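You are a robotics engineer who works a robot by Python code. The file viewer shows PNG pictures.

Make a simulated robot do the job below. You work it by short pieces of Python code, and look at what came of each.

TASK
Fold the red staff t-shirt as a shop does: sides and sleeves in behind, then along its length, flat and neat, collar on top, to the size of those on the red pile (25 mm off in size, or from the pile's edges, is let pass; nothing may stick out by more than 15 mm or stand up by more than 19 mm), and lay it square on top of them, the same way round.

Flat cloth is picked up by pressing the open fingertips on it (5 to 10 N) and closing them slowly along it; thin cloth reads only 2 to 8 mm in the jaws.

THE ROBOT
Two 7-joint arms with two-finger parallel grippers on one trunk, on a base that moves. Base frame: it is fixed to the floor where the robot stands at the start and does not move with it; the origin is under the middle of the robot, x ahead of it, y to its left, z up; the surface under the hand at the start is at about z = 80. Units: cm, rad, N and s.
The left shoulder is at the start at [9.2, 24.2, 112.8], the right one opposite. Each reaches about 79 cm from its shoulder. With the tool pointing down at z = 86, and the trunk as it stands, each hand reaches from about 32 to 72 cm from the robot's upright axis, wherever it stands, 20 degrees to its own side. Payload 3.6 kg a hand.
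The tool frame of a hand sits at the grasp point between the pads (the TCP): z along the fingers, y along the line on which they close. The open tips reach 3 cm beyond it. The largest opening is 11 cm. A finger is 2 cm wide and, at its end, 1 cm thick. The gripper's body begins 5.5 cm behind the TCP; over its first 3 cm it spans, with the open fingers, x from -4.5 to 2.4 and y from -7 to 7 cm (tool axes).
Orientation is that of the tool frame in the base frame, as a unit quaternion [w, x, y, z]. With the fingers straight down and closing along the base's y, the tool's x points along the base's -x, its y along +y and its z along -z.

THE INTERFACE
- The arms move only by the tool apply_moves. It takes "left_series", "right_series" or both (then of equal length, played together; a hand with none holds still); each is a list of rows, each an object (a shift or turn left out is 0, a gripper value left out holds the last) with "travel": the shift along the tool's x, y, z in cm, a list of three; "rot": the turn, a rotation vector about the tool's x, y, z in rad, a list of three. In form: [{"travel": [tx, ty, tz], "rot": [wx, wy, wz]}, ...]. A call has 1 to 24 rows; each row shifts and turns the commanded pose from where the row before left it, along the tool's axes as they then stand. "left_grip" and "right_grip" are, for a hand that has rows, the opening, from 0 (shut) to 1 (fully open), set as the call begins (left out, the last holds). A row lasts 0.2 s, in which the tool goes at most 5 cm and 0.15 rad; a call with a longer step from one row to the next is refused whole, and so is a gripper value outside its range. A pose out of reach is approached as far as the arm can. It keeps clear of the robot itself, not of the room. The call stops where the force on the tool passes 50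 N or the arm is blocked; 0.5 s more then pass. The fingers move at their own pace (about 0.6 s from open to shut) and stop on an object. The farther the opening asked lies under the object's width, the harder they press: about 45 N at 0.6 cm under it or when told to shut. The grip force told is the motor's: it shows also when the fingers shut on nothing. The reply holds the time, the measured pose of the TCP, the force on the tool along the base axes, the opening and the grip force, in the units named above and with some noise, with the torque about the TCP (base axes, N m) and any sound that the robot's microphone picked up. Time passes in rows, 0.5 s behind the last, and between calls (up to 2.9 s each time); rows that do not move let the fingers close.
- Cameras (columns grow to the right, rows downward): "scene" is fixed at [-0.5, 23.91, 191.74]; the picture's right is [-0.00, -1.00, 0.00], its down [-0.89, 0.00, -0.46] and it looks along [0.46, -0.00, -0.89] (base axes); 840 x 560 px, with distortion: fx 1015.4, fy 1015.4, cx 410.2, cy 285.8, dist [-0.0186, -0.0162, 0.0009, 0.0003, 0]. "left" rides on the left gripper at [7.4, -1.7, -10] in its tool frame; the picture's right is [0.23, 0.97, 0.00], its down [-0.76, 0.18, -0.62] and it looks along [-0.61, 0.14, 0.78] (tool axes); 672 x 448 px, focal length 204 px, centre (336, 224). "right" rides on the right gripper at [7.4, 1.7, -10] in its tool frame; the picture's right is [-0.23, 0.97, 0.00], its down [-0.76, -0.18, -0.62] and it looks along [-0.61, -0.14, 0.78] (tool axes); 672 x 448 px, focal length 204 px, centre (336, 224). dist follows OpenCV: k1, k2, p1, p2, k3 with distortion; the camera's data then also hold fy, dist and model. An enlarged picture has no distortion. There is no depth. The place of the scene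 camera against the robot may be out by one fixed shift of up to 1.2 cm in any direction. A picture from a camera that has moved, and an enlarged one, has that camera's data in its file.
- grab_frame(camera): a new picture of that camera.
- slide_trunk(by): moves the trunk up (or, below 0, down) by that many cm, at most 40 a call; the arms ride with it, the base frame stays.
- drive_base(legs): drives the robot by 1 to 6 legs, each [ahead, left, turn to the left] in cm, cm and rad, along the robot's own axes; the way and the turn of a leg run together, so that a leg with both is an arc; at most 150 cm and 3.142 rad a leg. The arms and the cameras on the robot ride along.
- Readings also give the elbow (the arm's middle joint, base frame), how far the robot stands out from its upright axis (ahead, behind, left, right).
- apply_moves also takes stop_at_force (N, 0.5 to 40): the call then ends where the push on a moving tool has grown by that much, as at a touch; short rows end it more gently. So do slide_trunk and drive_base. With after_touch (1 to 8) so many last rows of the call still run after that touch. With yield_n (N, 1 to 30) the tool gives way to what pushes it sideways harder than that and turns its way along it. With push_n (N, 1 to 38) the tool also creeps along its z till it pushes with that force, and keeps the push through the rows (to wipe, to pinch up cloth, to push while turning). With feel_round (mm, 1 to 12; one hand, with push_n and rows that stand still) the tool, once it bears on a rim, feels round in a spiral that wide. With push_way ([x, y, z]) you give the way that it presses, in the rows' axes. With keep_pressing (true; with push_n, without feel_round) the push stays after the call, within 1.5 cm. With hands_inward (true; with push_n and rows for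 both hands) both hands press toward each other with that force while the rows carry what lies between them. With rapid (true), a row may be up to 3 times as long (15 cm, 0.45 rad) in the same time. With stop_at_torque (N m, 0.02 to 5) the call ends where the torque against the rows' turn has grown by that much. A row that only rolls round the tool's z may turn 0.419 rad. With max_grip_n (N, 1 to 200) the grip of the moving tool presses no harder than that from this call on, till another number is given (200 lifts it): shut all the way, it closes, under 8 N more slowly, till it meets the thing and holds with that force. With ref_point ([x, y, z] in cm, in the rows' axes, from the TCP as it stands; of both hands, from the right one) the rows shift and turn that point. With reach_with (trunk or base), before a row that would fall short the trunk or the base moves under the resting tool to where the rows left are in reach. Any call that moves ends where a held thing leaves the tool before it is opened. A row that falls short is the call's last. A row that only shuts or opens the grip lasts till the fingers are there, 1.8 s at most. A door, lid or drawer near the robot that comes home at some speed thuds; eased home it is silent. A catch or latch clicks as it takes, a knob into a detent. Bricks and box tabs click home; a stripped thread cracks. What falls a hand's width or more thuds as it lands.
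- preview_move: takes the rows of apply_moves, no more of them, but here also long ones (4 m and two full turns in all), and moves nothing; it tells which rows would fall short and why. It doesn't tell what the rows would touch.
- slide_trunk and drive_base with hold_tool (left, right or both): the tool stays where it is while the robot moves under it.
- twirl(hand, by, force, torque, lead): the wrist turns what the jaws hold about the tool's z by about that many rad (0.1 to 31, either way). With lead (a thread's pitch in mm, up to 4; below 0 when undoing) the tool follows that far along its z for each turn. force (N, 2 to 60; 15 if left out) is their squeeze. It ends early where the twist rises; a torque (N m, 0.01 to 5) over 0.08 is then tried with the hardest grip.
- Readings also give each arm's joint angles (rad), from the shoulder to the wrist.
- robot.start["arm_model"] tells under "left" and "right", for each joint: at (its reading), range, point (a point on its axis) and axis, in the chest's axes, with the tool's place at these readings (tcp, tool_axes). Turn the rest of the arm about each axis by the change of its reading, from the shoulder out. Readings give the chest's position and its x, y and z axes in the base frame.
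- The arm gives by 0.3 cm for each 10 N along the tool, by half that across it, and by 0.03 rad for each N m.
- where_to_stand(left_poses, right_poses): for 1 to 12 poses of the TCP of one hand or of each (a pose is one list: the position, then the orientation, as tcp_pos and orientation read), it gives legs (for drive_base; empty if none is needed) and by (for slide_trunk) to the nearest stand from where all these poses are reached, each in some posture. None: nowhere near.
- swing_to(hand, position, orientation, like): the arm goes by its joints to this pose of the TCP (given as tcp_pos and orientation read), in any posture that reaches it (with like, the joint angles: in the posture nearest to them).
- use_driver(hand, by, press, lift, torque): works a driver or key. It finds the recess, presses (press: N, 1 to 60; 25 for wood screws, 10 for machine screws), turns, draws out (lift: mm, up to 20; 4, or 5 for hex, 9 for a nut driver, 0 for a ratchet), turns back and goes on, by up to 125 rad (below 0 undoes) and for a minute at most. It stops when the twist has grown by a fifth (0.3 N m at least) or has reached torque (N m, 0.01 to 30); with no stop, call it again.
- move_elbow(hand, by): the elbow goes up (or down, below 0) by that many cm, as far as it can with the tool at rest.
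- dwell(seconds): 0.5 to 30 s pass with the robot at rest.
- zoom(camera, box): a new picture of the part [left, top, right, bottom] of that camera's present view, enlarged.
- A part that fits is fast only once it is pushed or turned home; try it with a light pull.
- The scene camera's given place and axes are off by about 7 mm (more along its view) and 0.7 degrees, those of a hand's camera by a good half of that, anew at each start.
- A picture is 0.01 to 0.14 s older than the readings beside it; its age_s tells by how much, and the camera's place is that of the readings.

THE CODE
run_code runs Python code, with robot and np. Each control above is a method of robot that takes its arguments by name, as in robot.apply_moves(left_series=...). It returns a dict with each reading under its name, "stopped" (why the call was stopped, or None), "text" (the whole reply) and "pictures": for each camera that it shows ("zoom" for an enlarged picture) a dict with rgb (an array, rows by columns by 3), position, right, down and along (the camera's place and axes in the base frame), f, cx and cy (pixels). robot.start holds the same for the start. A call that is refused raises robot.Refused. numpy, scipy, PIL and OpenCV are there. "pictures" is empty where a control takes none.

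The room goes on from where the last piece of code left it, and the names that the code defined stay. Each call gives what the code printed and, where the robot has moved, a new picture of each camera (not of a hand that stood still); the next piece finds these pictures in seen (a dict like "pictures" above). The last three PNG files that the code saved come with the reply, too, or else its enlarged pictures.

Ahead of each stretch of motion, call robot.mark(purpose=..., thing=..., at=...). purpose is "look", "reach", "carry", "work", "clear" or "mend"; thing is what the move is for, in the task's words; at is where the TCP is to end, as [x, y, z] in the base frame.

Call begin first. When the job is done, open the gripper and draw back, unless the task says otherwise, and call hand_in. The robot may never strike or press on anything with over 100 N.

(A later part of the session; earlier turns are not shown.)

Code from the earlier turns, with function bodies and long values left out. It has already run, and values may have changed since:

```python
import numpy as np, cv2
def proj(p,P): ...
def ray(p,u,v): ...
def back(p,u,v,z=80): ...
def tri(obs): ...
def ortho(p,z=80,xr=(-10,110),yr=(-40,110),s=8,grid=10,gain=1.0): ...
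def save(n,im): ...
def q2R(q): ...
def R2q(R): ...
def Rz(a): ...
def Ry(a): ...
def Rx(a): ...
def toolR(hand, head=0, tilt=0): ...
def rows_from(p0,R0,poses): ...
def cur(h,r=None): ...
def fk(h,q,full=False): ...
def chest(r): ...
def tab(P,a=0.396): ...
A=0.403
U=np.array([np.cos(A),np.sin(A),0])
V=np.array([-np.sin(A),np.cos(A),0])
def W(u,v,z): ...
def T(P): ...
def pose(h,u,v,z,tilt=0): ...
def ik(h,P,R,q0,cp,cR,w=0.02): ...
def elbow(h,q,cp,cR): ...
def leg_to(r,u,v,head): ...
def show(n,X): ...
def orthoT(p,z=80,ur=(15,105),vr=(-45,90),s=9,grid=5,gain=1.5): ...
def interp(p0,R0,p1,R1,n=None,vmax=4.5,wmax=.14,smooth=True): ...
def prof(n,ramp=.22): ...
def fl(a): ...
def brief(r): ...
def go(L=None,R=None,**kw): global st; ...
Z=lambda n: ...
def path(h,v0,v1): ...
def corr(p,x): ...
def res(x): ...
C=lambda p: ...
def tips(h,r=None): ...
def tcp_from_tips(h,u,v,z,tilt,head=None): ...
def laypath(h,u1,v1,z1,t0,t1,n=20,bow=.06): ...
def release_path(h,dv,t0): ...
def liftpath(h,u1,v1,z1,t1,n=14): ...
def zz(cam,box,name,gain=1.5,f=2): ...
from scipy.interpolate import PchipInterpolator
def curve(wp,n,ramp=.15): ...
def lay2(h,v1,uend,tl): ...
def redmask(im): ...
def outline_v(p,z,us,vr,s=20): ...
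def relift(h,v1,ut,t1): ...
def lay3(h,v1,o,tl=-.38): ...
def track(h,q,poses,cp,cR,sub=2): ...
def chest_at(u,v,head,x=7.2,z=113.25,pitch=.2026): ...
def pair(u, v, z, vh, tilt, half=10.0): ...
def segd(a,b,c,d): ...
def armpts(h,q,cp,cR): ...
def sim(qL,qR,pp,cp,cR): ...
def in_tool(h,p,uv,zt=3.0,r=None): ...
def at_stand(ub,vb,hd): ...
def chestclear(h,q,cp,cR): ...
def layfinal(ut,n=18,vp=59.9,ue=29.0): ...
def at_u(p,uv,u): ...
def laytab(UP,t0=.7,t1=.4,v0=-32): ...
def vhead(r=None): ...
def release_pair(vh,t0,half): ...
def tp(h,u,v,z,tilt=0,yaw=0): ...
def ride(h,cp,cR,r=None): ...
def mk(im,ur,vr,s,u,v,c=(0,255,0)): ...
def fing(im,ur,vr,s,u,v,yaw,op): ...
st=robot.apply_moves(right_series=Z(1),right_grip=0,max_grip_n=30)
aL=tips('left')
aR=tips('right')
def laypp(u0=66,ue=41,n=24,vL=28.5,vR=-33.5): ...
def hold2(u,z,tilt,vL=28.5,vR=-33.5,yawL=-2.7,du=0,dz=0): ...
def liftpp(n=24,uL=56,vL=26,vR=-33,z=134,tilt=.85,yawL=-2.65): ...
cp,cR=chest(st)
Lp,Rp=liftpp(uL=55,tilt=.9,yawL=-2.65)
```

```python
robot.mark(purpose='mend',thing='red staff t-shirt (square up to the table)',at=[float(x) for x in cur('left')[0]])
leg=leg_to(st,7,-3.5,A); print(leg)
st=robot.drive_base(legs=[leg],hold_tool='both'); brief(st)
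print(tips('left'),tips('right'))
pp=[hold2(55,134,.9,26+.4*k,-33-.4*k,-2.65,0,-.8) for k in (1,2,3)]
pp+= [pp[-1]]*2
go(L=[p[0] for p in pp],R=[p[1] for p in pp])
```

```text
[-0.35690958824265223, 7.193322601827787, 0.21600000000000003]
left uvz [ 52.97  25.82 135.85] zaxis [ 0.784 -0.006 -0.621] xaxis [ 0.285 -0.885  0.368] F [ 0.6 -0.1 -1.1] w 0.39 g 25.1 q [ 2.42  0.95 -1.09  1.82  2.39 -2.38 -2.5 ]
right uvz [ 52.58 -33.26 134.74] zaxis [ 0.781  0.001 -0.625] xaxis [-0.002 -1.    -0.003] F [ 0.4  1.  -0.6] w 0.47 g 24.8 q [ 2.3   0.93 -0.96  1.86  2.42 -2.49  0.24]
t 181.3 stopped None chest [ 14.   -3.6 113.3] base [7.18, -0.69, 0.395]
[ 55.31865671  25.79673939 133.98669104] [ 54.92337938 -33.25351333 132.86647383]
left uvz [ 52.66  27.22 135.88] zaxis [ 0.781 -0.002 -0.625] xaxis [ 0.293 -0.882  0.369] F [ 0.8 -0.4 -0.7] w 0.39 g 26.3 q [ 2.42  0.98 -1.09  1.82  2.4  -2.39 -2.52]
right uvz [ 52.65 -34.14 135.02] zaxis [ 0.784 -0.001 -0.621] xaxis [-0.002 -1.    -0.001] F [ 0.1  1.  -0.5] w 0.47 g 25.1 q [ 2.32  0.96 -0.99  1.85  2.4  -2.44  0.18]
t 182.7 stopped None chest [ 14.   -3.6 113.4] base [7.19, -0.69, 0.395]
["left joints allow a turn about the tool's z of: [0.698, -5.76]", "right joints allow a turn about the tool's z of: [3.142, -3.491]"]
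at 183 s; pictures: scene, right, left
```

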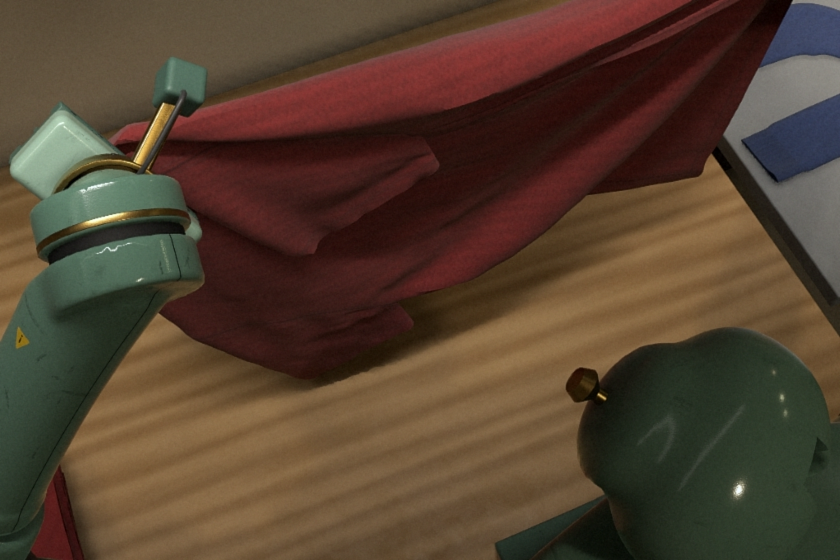

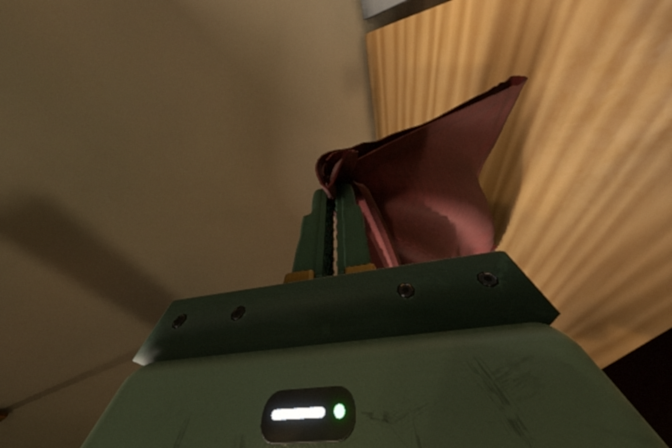

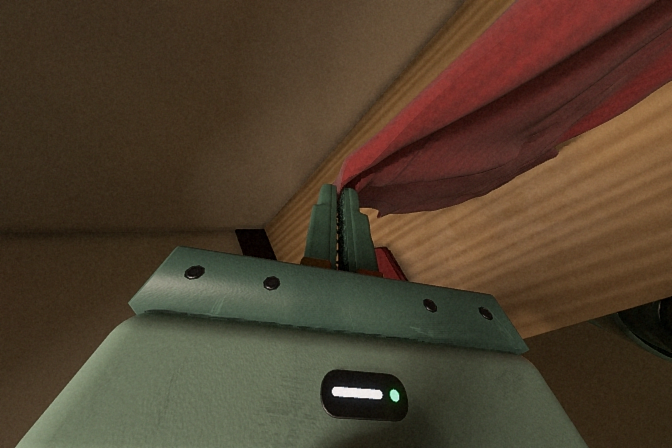

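```python
pp=[hold2(55,134,.9,27.2+.3*k,-34.2-.3*k,-2.65,0,-.8) for k in (1,2)]
pp+= [pp[-1]]*3
go(L=[p[0] for p in pp],R=[p[1] for p in pp])
z1=zz('scene',[380,0,820,290],'z1.png',1.9,1.4)
z3=zz('scene',[100,80,520,400],'z3.png',2.4,1.4)
z2=zz('right',[280,60,560,270],'z2.png',2.2,1.3)
```

```text
left uvz [ 52.66  27.76 135.83] zaxis [ 0.781 -0.002 -0.625] xaxis [ 0.293 -0.882  0.369] F [ 0.6 -0.9 -0.8] w 0.39 g 25.6 q [ 2.42  0.99 -1.08  1.82  2.4  -2.39 -2.53]
right uvz [ 52.64 -34.79 135.08] zaxis [ 0.784 -0.001 -0.621] xaxis [-0.002 -1.    -0.001] F [-0.1  2.1 -0.3] w 0.47 g 25.4 q [ 2.32  0.97 -0.98  1.84  2.39 -2.44  0.16]
t 184.5 stopped None chest [ 14.   -3.6 113.4] base [7.19, -0.69, 0.395]
["left joints allow a turn about the tool's z of: [0.698, -5.76]", "right joints allow a turn about the tool's z of: [3.142, -3.491]"]
at 185 s; pictures: scene, right, left, z1.png, z3.png, z2.png
```

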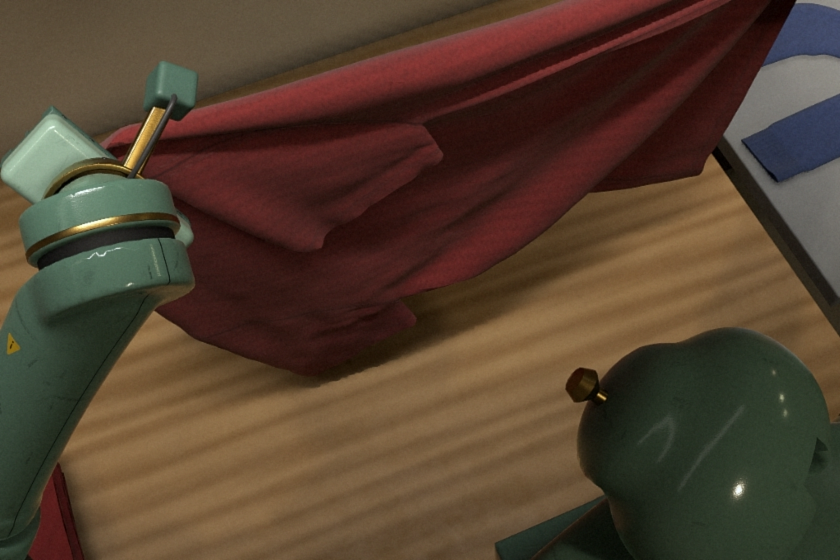

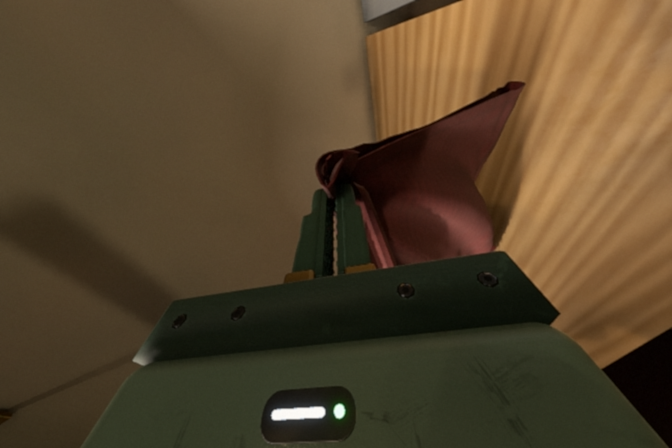

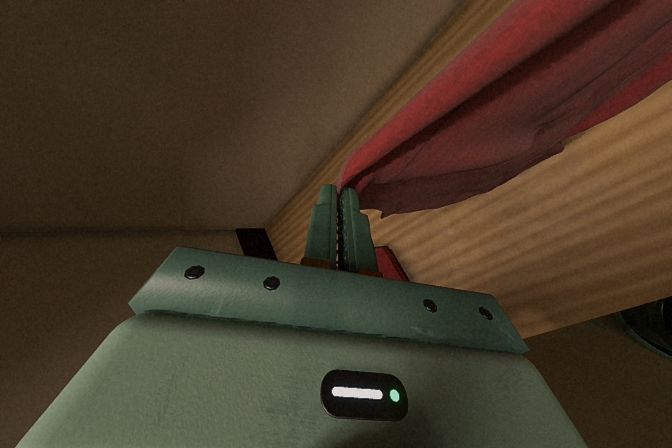

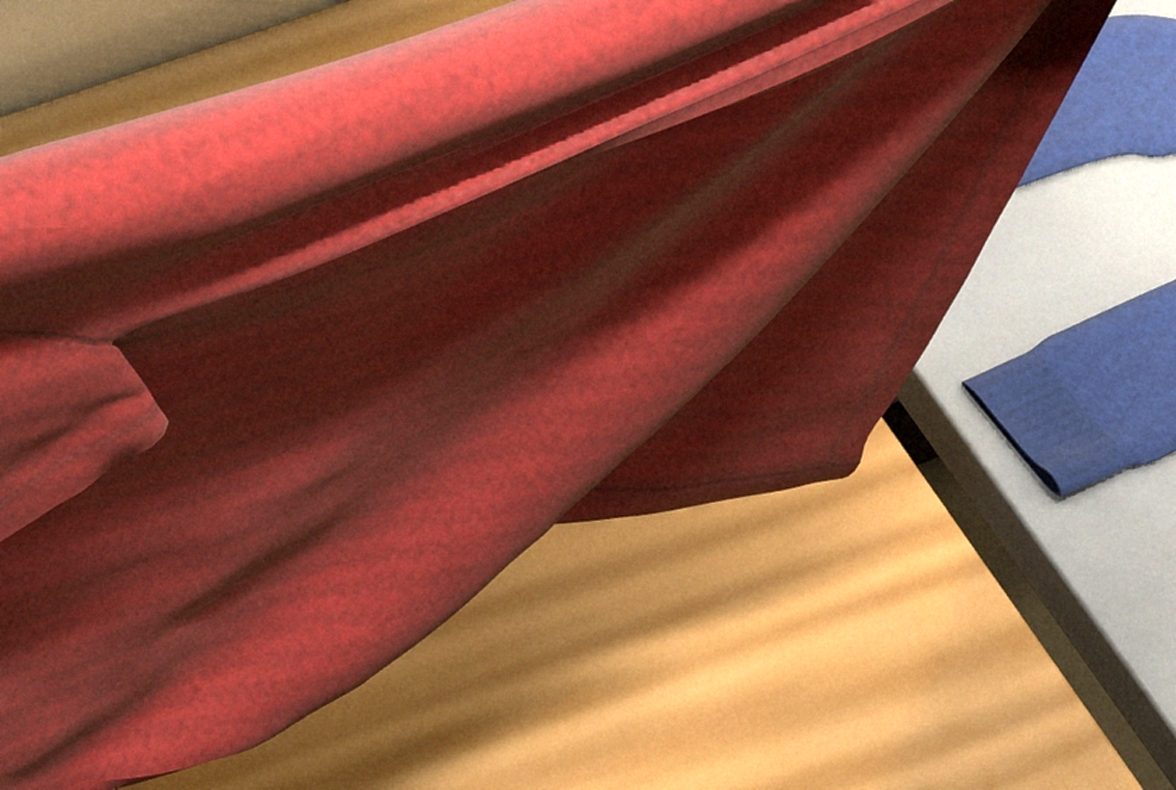

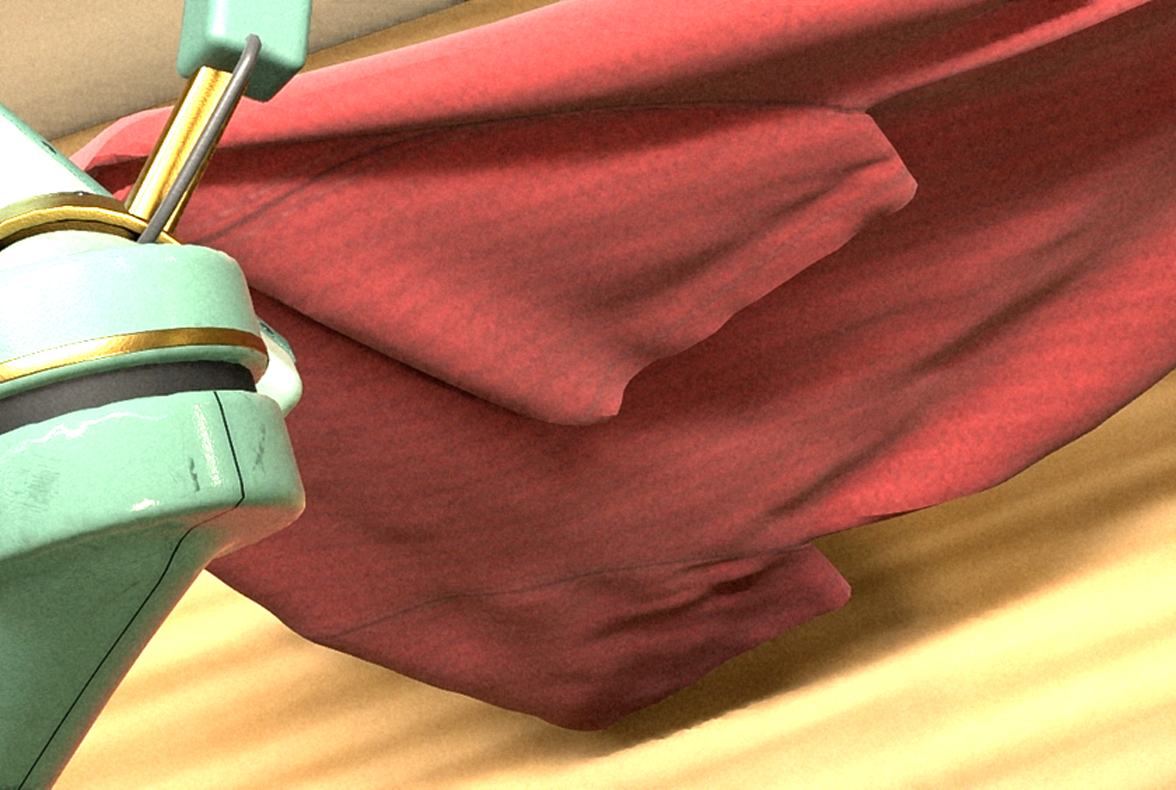

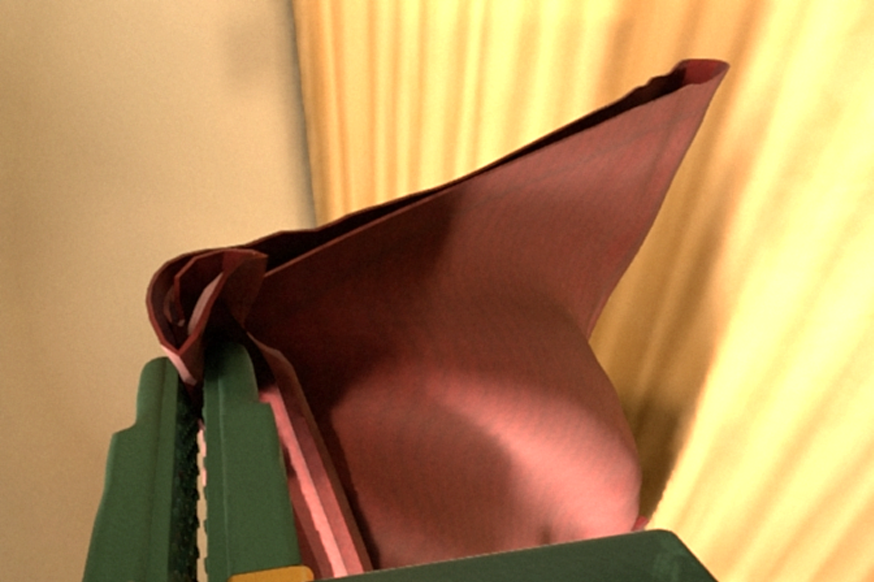

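```python
def tri2(obs):
    M=np.zeros((3,3));b=np.zeros(3);rs=[]
    for p,x,y in obs:
        o=np.array(p['position'],float); d=(back(p,x,y,float(o[2])-50)-o); d/=np.linalg.norm(d)
        Pm=np.eye(3)-np.outer(d,d); M+=Pm;b+=Pm@o;rs.append((Pm,o))
    X=np.linalg.solve(M,b); return T(X),[round(float(np.linalg.norm(Pm@(X-o))),2) for Pm,o in rs]
print(tri2([(C(z1),857/1.4,470/1.4),(z2,722/1.3,66/1.3)]),tips('right'))
z4=zz('left',[330,60,672,288],'z4.png',2.6,1.4)
z5=zz('right',[300,130,390,200],'z5.png',2.6,1.3)
```

```text
(obs)
(array([ 55.99264982, -33.23128103,  96.19917314]), [0.11, 0.11]) [ 54.99413996 -34.79632021 133.21749026]
at 185 s; pictures: z4.png, z5.png
```

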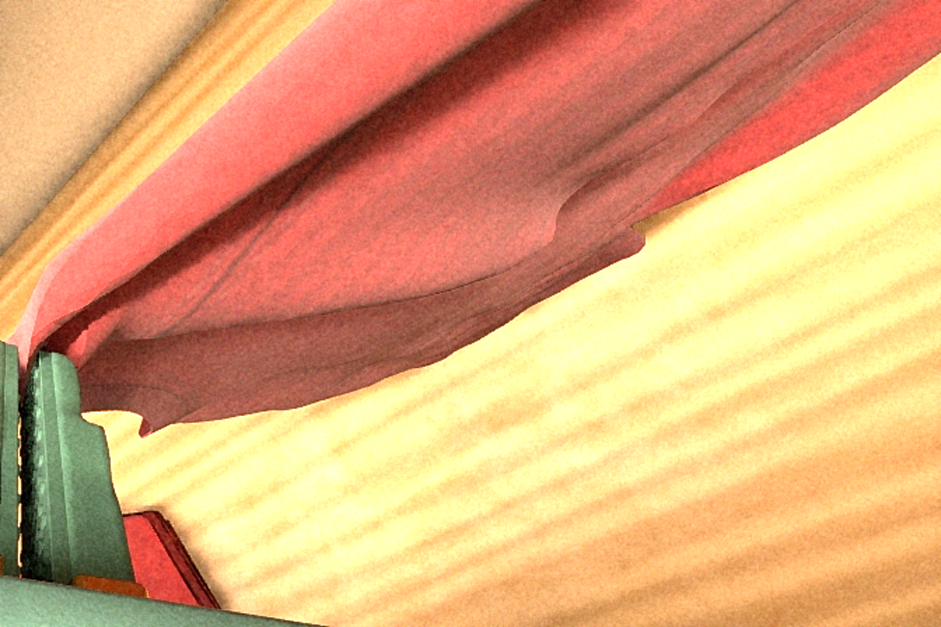

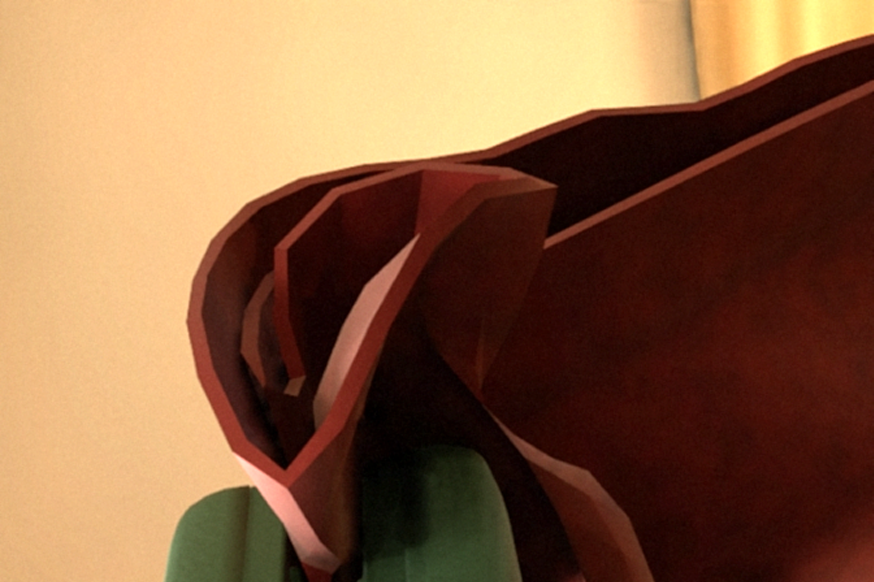

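```python
print('sleeve tip',tri2([(C(z3),605/1.4,728/1.4),(z4,445/1.4,357/1.4)]))
print('sleeve low corner',tri2([(C(z3),850/1.4,595/1.4),(z4,645/1.4,240/1.4)]))
print('sleeve A tip',tri2([(C(z3),615/1.4,415/1.4),(z4,553/1.4,240/1.4)]))
cp,cR=chest(st)
VL,VR=27.8,-34.8
def outpp(n=20,um=80,zt=107.5):
    wp=[(55,0,134,.9,-.8),(53,0,131.8,.9,-.6),(53.5,0,128.5,.88,-.4),(62,0,119,.8,0),(72,0,111.5,.72,0),(um,0,zt,.7,0)]
    return [hold2(w[0],w[2],w[3],VL,VR,-2.65,0,w[4]) for w in curve(wp,n,.15)]
pp=outpp()
QL,QR,eL,eR,dmin,vmax=sim(st['left_joint angles'],st['right_joint angles'],pp,cp,cR)
print(eL,eR);print(np.round(QL[::3],2),np.round(QL[-1],2));print(np.round(QR[-1],2))
def backpp(bL,bR,u0=80,z0=107.5,n=22,tl=.38):
    prof_=[(2.5,24.3,.62),(5.2,21.3,.55),(11,15.9,.45),(15.8,10.4,.4),(19.5,7.4,.38),(23.1,4.2,.38),(26.5,1.35,tl)]
    wp=[(u0,0,z0,.7,0)]+[(bL-d,0,80.5+h,t,bR-bL) for d,h,t in prof_]
    return [hold2(w[0],w[2],w[3],VL,VR,-2.65,w[4],0) for w in curve(wp,n,.15)]
QL2,QR2,eL,eR,dmin,vmax=sim(QL[-1],QR[-1],backpp(75,77),cp,cR)
print(eL,eR);print(np.round(QL2[::3],2),np.round(QL2[-1],2));print(np.round(QR2[-1],2))
print(robot.preview_move(left_series=rows_from(*cur('left'),[p[0] for p in pp]),right_series=rows_from(*cur('right'),[p[1] for p in pp]))['text'][:400])
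```

```text
sleeve tip (array([54.11505804, 15.43612741, 86.73178262]), [0.32, 0.32])
sleeve low corner (array([52.80640825,  3.84686148, 93.16524892]), [0.45, 0.45])
sleeve A tip (array([ 52.75824111,  12.97388934, 115.43957373]), [0.48, 0.48])
2.9289437553999518 0.005672693936310588
[[ 2.42  1.   -1.08  1.84  2.4  -2.39 -2.53]
 [ 2.33  1.11 -1.07  2.02  2.38 -2.31 -2.5 ]
 [ 2.12  1.13 -1.04  2.06  2.18 -2.16 -2.6 ]
 [ 1.93  1.08 -1.04  1.97  1.96 -2.02 -2.74]
 [ 1.81  0.98 -1.05  1.8   1.8  -1.91 -2.88]
 [ 1.48  0.68 -0.63  1.57  1.57 -2.13 -2.99]
 [ 1.95  0.79 -1.5   1.42  1.58 -1.5  -2.99]] [ 1.98  0.78 -1.56  1.41  1.58 -1.45 -2.99]
[ 1.62  0.63 -0.89  1.26  1.47 -1.75 -0.6 ]
2.7782280306857556 0.011719152367172738
[[ 1.98  0.79 -1.56  1.42  1.6  -1.46 -2.99]
 [ 1.48  0.73 -0.76  1.56  1.57 -2.01 -2.99]
 [ 1.38  0.84 -0.76  1.72  1.69 -2.05 -2.92]
 [ 1.28  0.95 -0.78  1.89  1.76 -2.05 -2.83]
 [ 1.12  1.05 -0.78  2.04  1.72 -1.96 -2.79]
 [ 0.96  1.16 -0.78  2.19  1.62 -1.83 -2.77]
 [ 0.75  1.28 -0.8   2.34  1.41 -1.64 -2.74]
 [ 0.66  1.33 -0.82  2.39  1.3  -1.55 -2.72]] [ 0.66  1.33 -0.82  2.39  1.3  -1.55 -2.72]
[ 0.93  1.28 -1.05  2.31  1.33 -1.54 -0.09]
left hand would fall short: row 16, 17, 18, 19 (row 16: joint 7 at its end (1 is at the shoulder); short by 0.9 cm and 0.0 rad; another posture of the arm reaches the last pose; with reach_with the robot looks for a place from which the rows are in reach)
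at 185 s; pictures: scene
```

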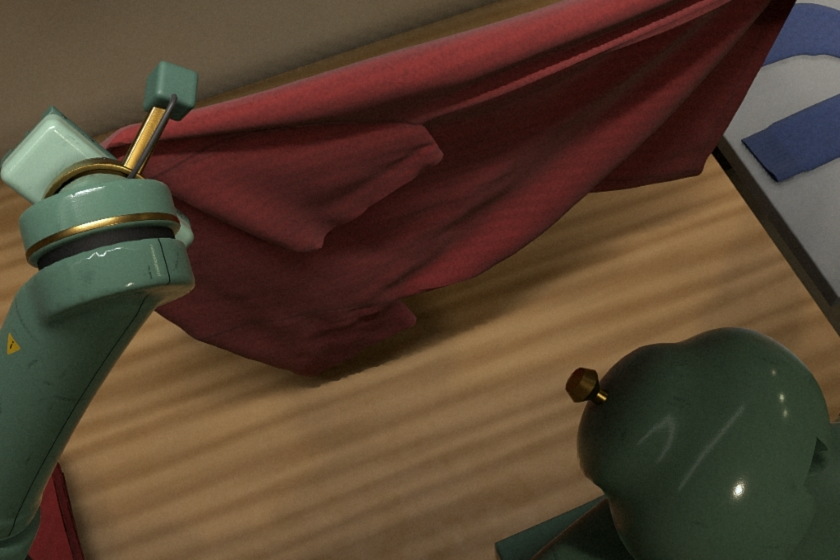

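```python
def outpp(n=20,um=80,zt=107.5):
    wp=[(55,0,134,.9,-.8,-2.65),(52.5,0,131,.9,-.6,-2.65),(52.8,0,127.3,.88,-.4,-2.65),(60.5,0,119,.78,0,-2.55),(71,0,111.5,.62,0,-2.42),(um,0,zt,.58,0,-2.3)]
    return [hold2(w[0],w[2],w[3],VL,VR,w[5],0,w[4]) for w in curve(wp,n,.15)]
pp=outpp(22)
QL,QR,eL,eR,dmin,vmax=sim(st['left_joint angles'],st['right_joint angles'],pp,cp,cR)
print(eL,eR,np.round(QL[-1],2),np.round(QR[-1],2))
tx=robot.preview_move(left_series=rows_from(*cur('left'),[p[0] for p in pp]),right_series=rows_from(*cur('right'),[p[1] for p in pp]))['text']; print(tx[:400])
if tx.startswith('every'):
    robot.mark(purpose='work',thing='red staff t-shirt (lay the far side and sleeve down)',at=[float(x) for x in pp[-1][0][0]])
    go(L=[p[0] for p in pp],R=[p[1] for p in pp])
    save('o.png',orthoT(C(seen['scene']),80.8,(40,90),(-45,40),12,grid=5,gain=1.8))
```

```text
0.005352339331707771 0.005830264900985863 [ 1.79  0.64 -1.12  1.12  1.67 -1.76 -2.91] [ 1.71  0.56 -0.93  1.1   1.58 -1.86 -0.62]
every row is in reach
left uvz [ 78.43  27.92 110.16] zaxis [ 0.557  0.003 -0.831] xaxis [ 0.623 -0.663  0.415] F [ 0.5 -0.9 -0.7] w 0.39 g 25.8 q [ 1.79  0.65 -1.13  1.13  1.67 -1.75 -2.91]
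right uvz [ 78.27 -34.71 109.95] zaxis [ 0.552  0.007 -0.834] xaxis [ 0.008 -1.    -0.003] F [-0.1  1.6 -0.4] w 0.47 g 25.0 q [ 1.71  0.57 -0.94  1.11  1.59 -1.85 -0.62]
t 190.1 stopped None chest [ 14.1  -3.6 113.3] base [7.19, -0.69, 0.395]
["left joints allow a turn about the tool's z of: [0.0, -5.934]", "right joints allow a turn about the tool's z of: [3.491, -2.269]"]
at 190 s; pictures: scene, right, left, o.png
```

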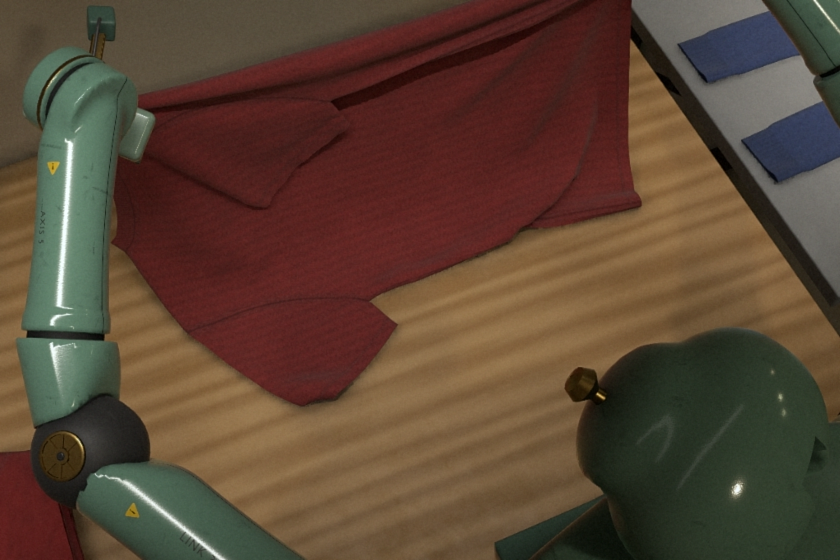

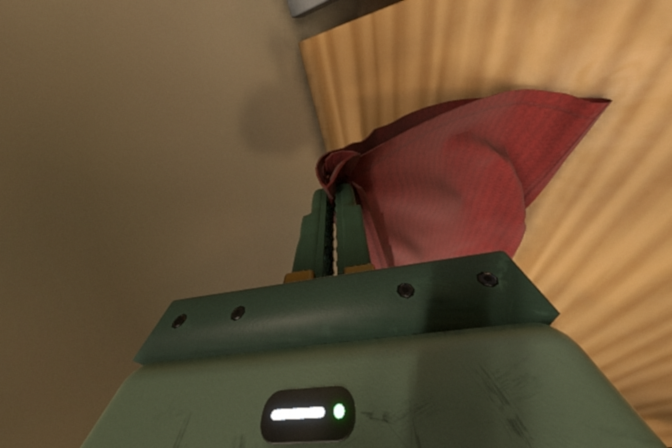

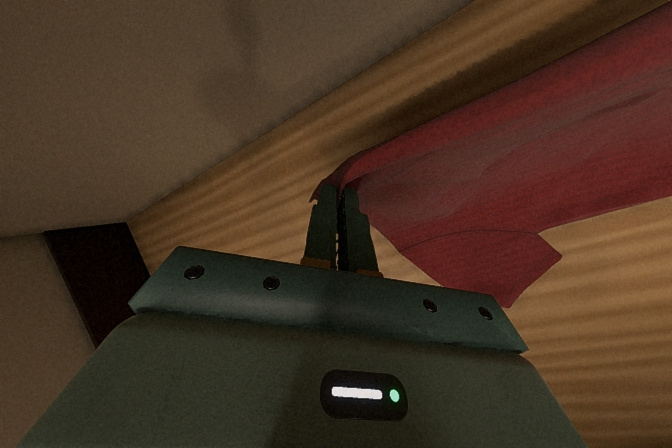

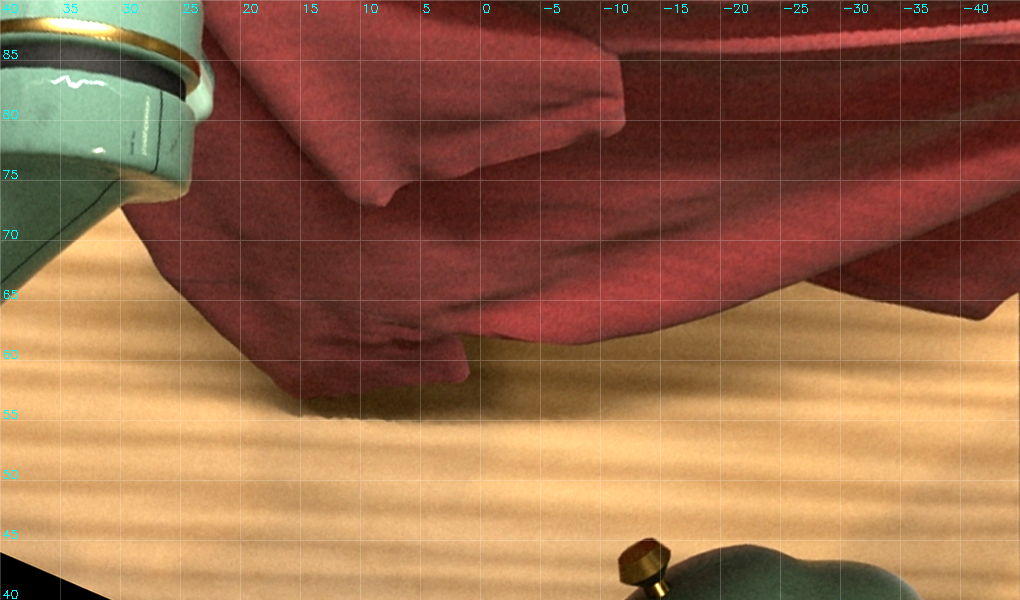

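```python
z1=zz('scene',[100,0,700,420],'z1.png',1.9,1.4)
save('o.png',orthoT(C(z1),80.7,(45,85),(-40,35),14,grid=5,gain=1.9))
z2=zz('right',[300,60,640,290],'z2.png',1.6,1.3)
```

```text
at 191 s; pictures: z1.png, o.png, z2.png
```

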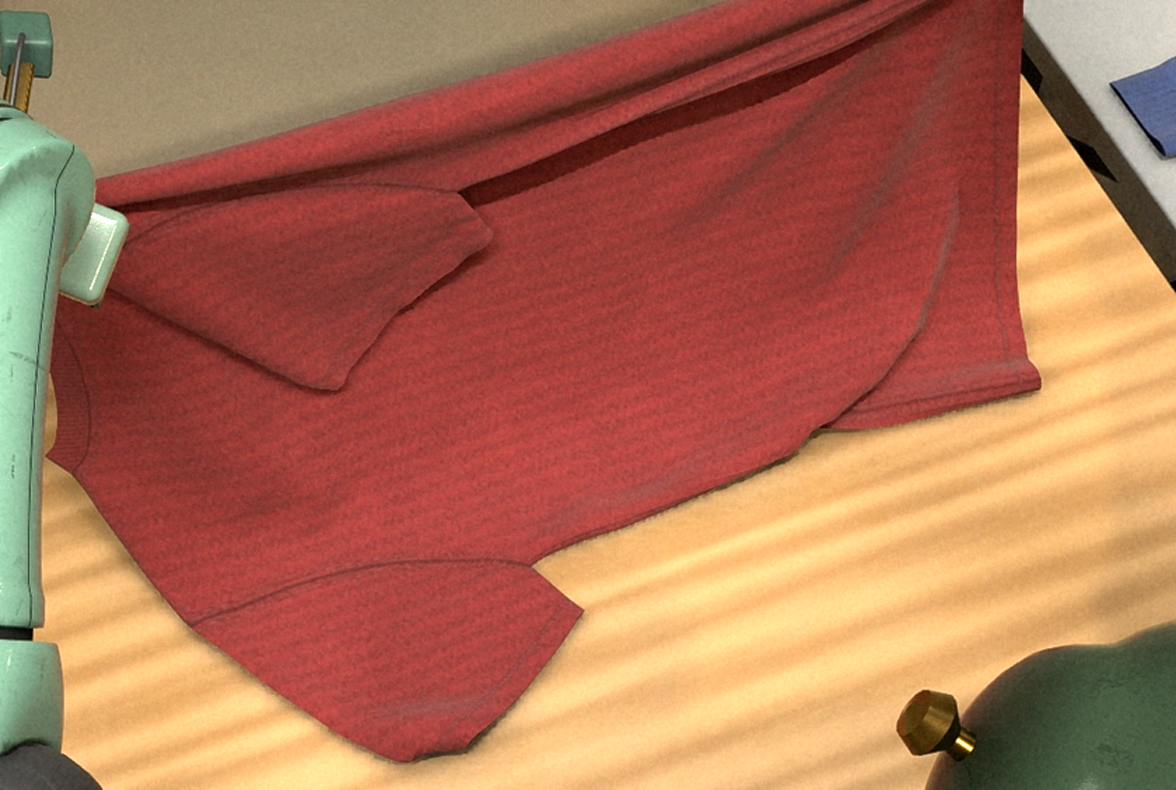

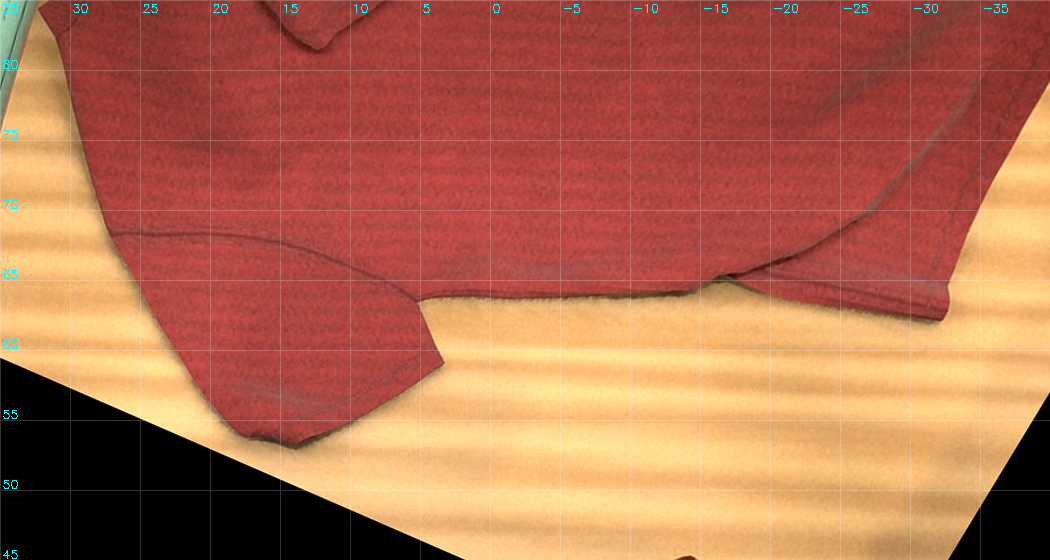

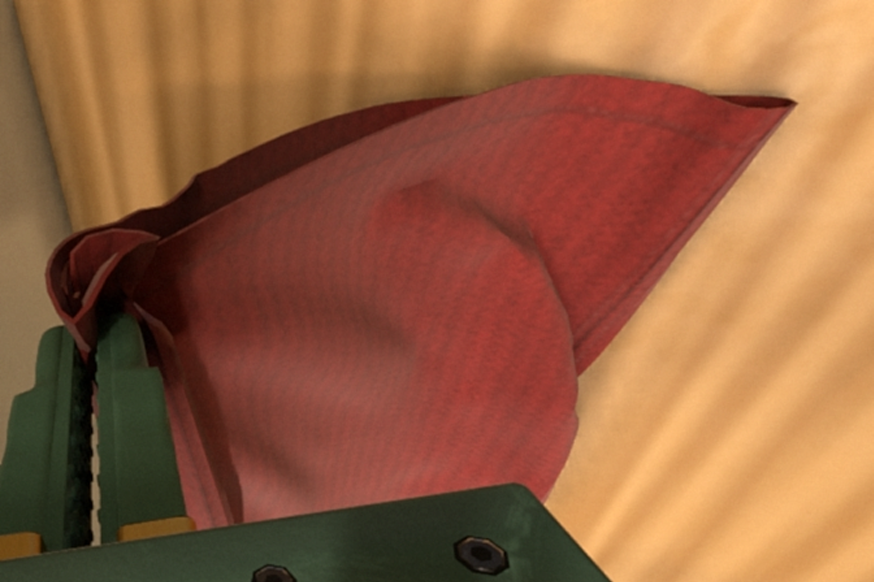

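```python
robot.mark(purpose='work',thing='red staff t-shirt (draw the pleat out of the laid side)',at=[float(x) for x in cur('left')[0]+2.5*U+6*V])
st=robot.drive_base(legs=[[2.5,6,0.008]]); brief(st)
z1=zz('scene',[50,0,650,420],'z1.png',1.9,1.4)
save('o.png',orthoT(C(z1),80.7,(45,85),(-35,40),14,grid=5,gain=1.9))
print(tips('left'),tips('right'))
```

```text
left uvz [ 80.65  34.52 110.23] zaxis [ 0.555  0.006 -0.832] xaxis [ 0.628 -0.659  0.414] F [ 0.3 -1.  -0.6] w 0.39 g 26.1 q [ 1.8   0.64 -1.12  1.13  1.67 -1.76 -2.91]
right uvz [ 81.07 -28.08 109.97] zaxis [ 0.549  0.007 -0.836] xaxis [ 0.016 -1.     0.002] F [ 0.3  1.7 -0.4] w 0.47 g 25.3 q [ 1.71  0.57 -0.94  1.11  1.59 -1.86 -0.62]
t 192.2 stopped None chest [ 16.5   2.5 113.3] base [7.29, 6.28, 0.405]
[ 82.31369982  34.53572194 107.73525652] [ 82.7181253  -28.06329349 107.46292763]
at 192 s; pictures: scene, right, left, z1.png, o.png
```

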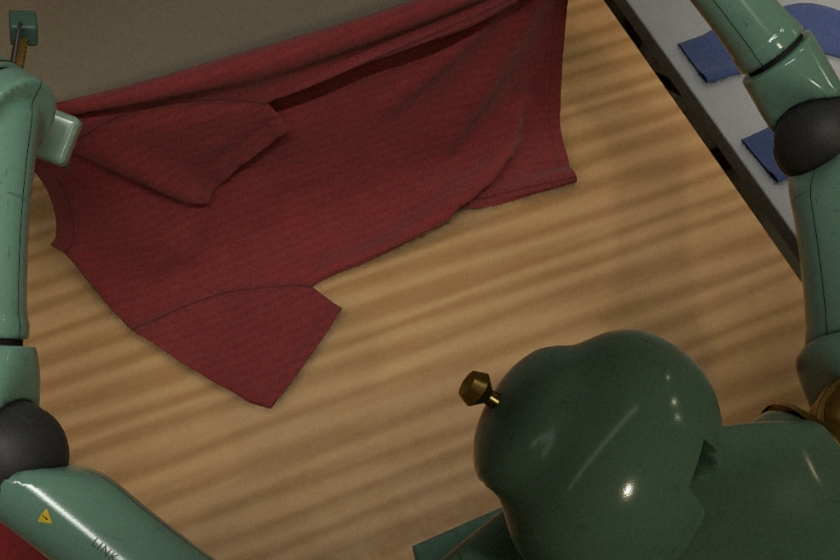

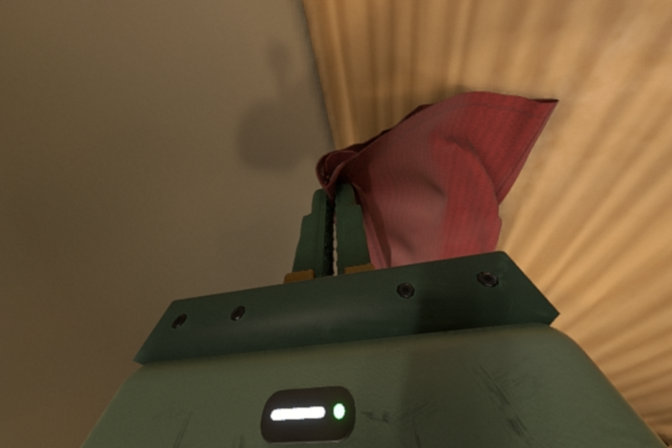

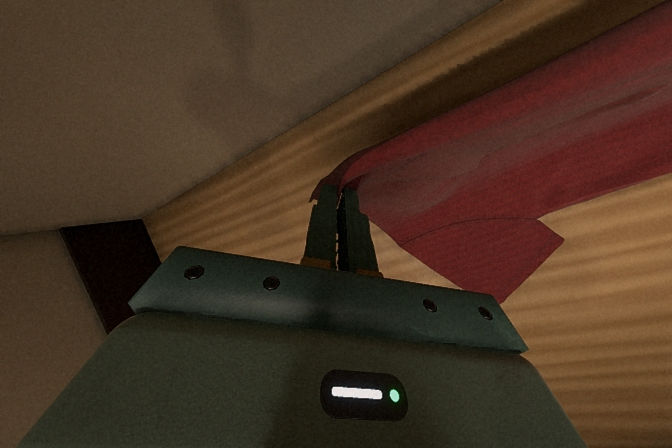

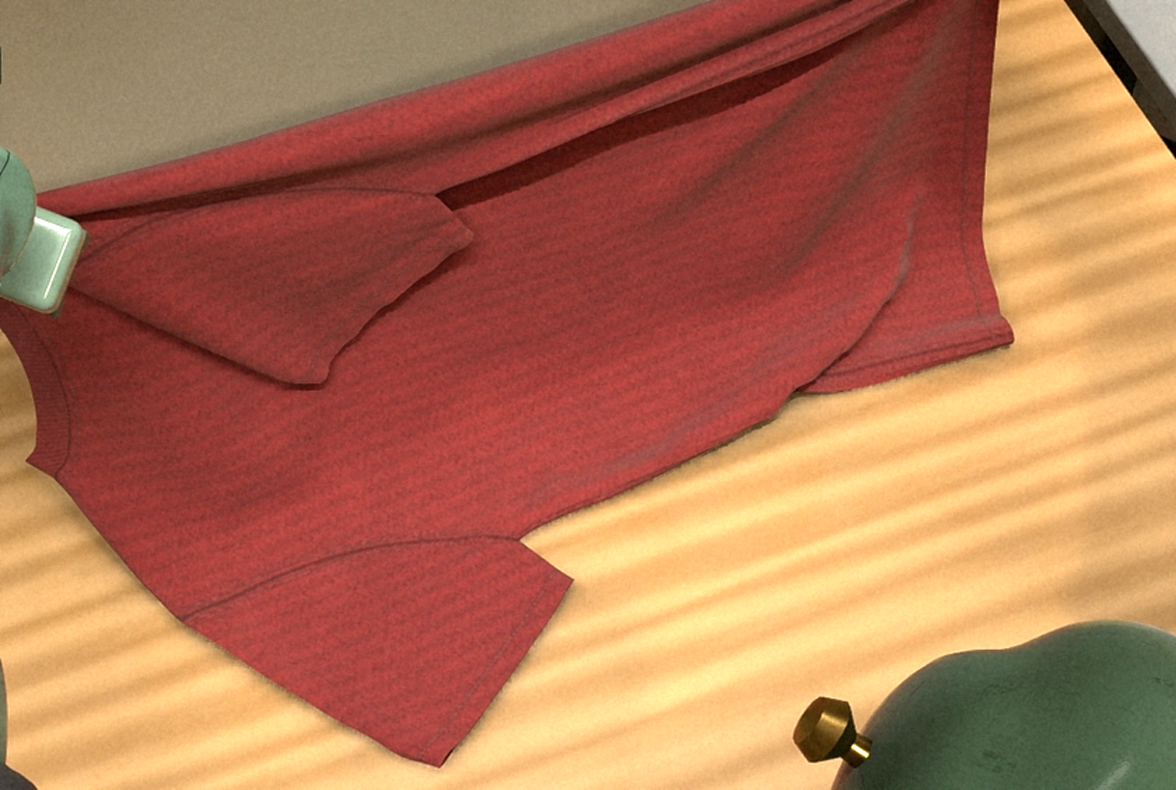

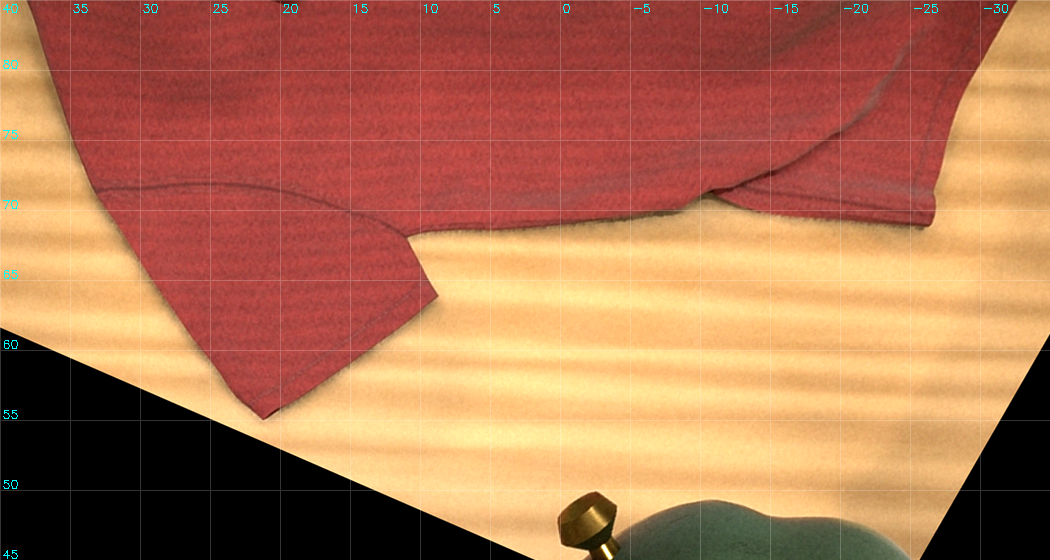

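```python
aL=tips('left');aR=tips('right'); VL,VR=aL[1],aR[1]
bL,bR=78.4,81.0
def hold3(uL,uR,z,tilt,yawL,vl=None,vr=None,zR=None):
    return tp('left',uL,VL if vl is None else vl,z,tilt,yawL),tp('right',uR,VR if vr is None else vr,z if zR is None else zR,tilt,0)
prof_=[(-.5,25.6,.55,-2.35),(2.5,24.0,.52,-2.42),(5.2,21.2,.48,-2.48),(11,15.8,.42,-2.58),(15.8,10.4,.38,-2.66),(19.5,7.2,.36,-2.72),(22.8,4.2,.36,-2.76)]
wp=[(aL[0],0,107.6,.58,aR[0]-aL[0],-2.3)]+[(bL-d,0,80.5+h,t,bR-bL,y) for d,h,t,y in prof_]
pp=[hold3(w[0],w[0]+w[4],w[2],w[3],w[5]) for w in curve(wp,22,.15)]
cp,cR=chest(st)
QL,QR,eL,eR,dmin,vmax=sim(st['left_joint angles'],st['right_joint angles'],pp,cp,cR)
print(eL,eR,np.round(QL[-1],2),np.round(QR[-1],2),QL[:,6].min())
tx=robot.preview_move(left_series=rows_from(*cur('left'),[p[0] for p in pp]),right_series=rows_from(*cur('right'),[p[1] for p in pp]))['text']; print(tx[:400])
if tx.startswith('every'):
    robot.mark(purpose='work',thing='red staff t-shirt (lay the body over both folded sides)',at=[float(x) for x in pp[-1][0][0]])
    go(L=[p[0] for p in pp],R=[p[1] for p in pp])
    z1=zz('scene',[30,40,660,460],'z1.png',1.9,1.4)
    save('o.png',orthoT(C(z1),81.3,(45,88),(-38,42),13,grid=5,gain=1.9))
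    print(tips('left'),tips('right'))
```

```text
0.017656284307937517 0.01623761806086238 [ 1.26  1.3  -1.28  2.24  1.49 -1.53 -2.89] [ 1.1   1.16 -1.06  2.16  1.52 -1.67 -0.12] -2.9223574239215586
every row is in reach
left uvz [54.51 34.58 87.54] zaxis [ 0.347  0.    -0.938] xaxis [ 0.348 -0.929  0.128] F [ 0.7 -0.3 -0.1] w 0.39 g 25.5 q [ 1.23  1.29 -1.25  2.24  1.5  -1.55 -2.9 ]
right uvz [ 57.15 -28.09  87.49] zaxis [ 0.357  0.002 -0.934] xaxis [-0.002 -1.    -0.003] F [0.3 1.  0.3] w 0.47 g 24.5 q [ 1.1   1.17 -1.06  2.16  1.51 -1.66 -0.12]
t 198.7 stopped None chest [ 16.5   2.5 113.3] base [7.29, 6.29, 0.405]
["left joints allow a turn about the tool's z of: [0.0, -5.76]", "right joints allow a turn about the tool's z of: [3.142, -2.793]"]
[55.54946806 34.58331065 84.72599838] [ 58.22077055 -28.08794014  84.6873996 ]
at 199 s; pictures: scene, right, left, z1.png, o.png
```

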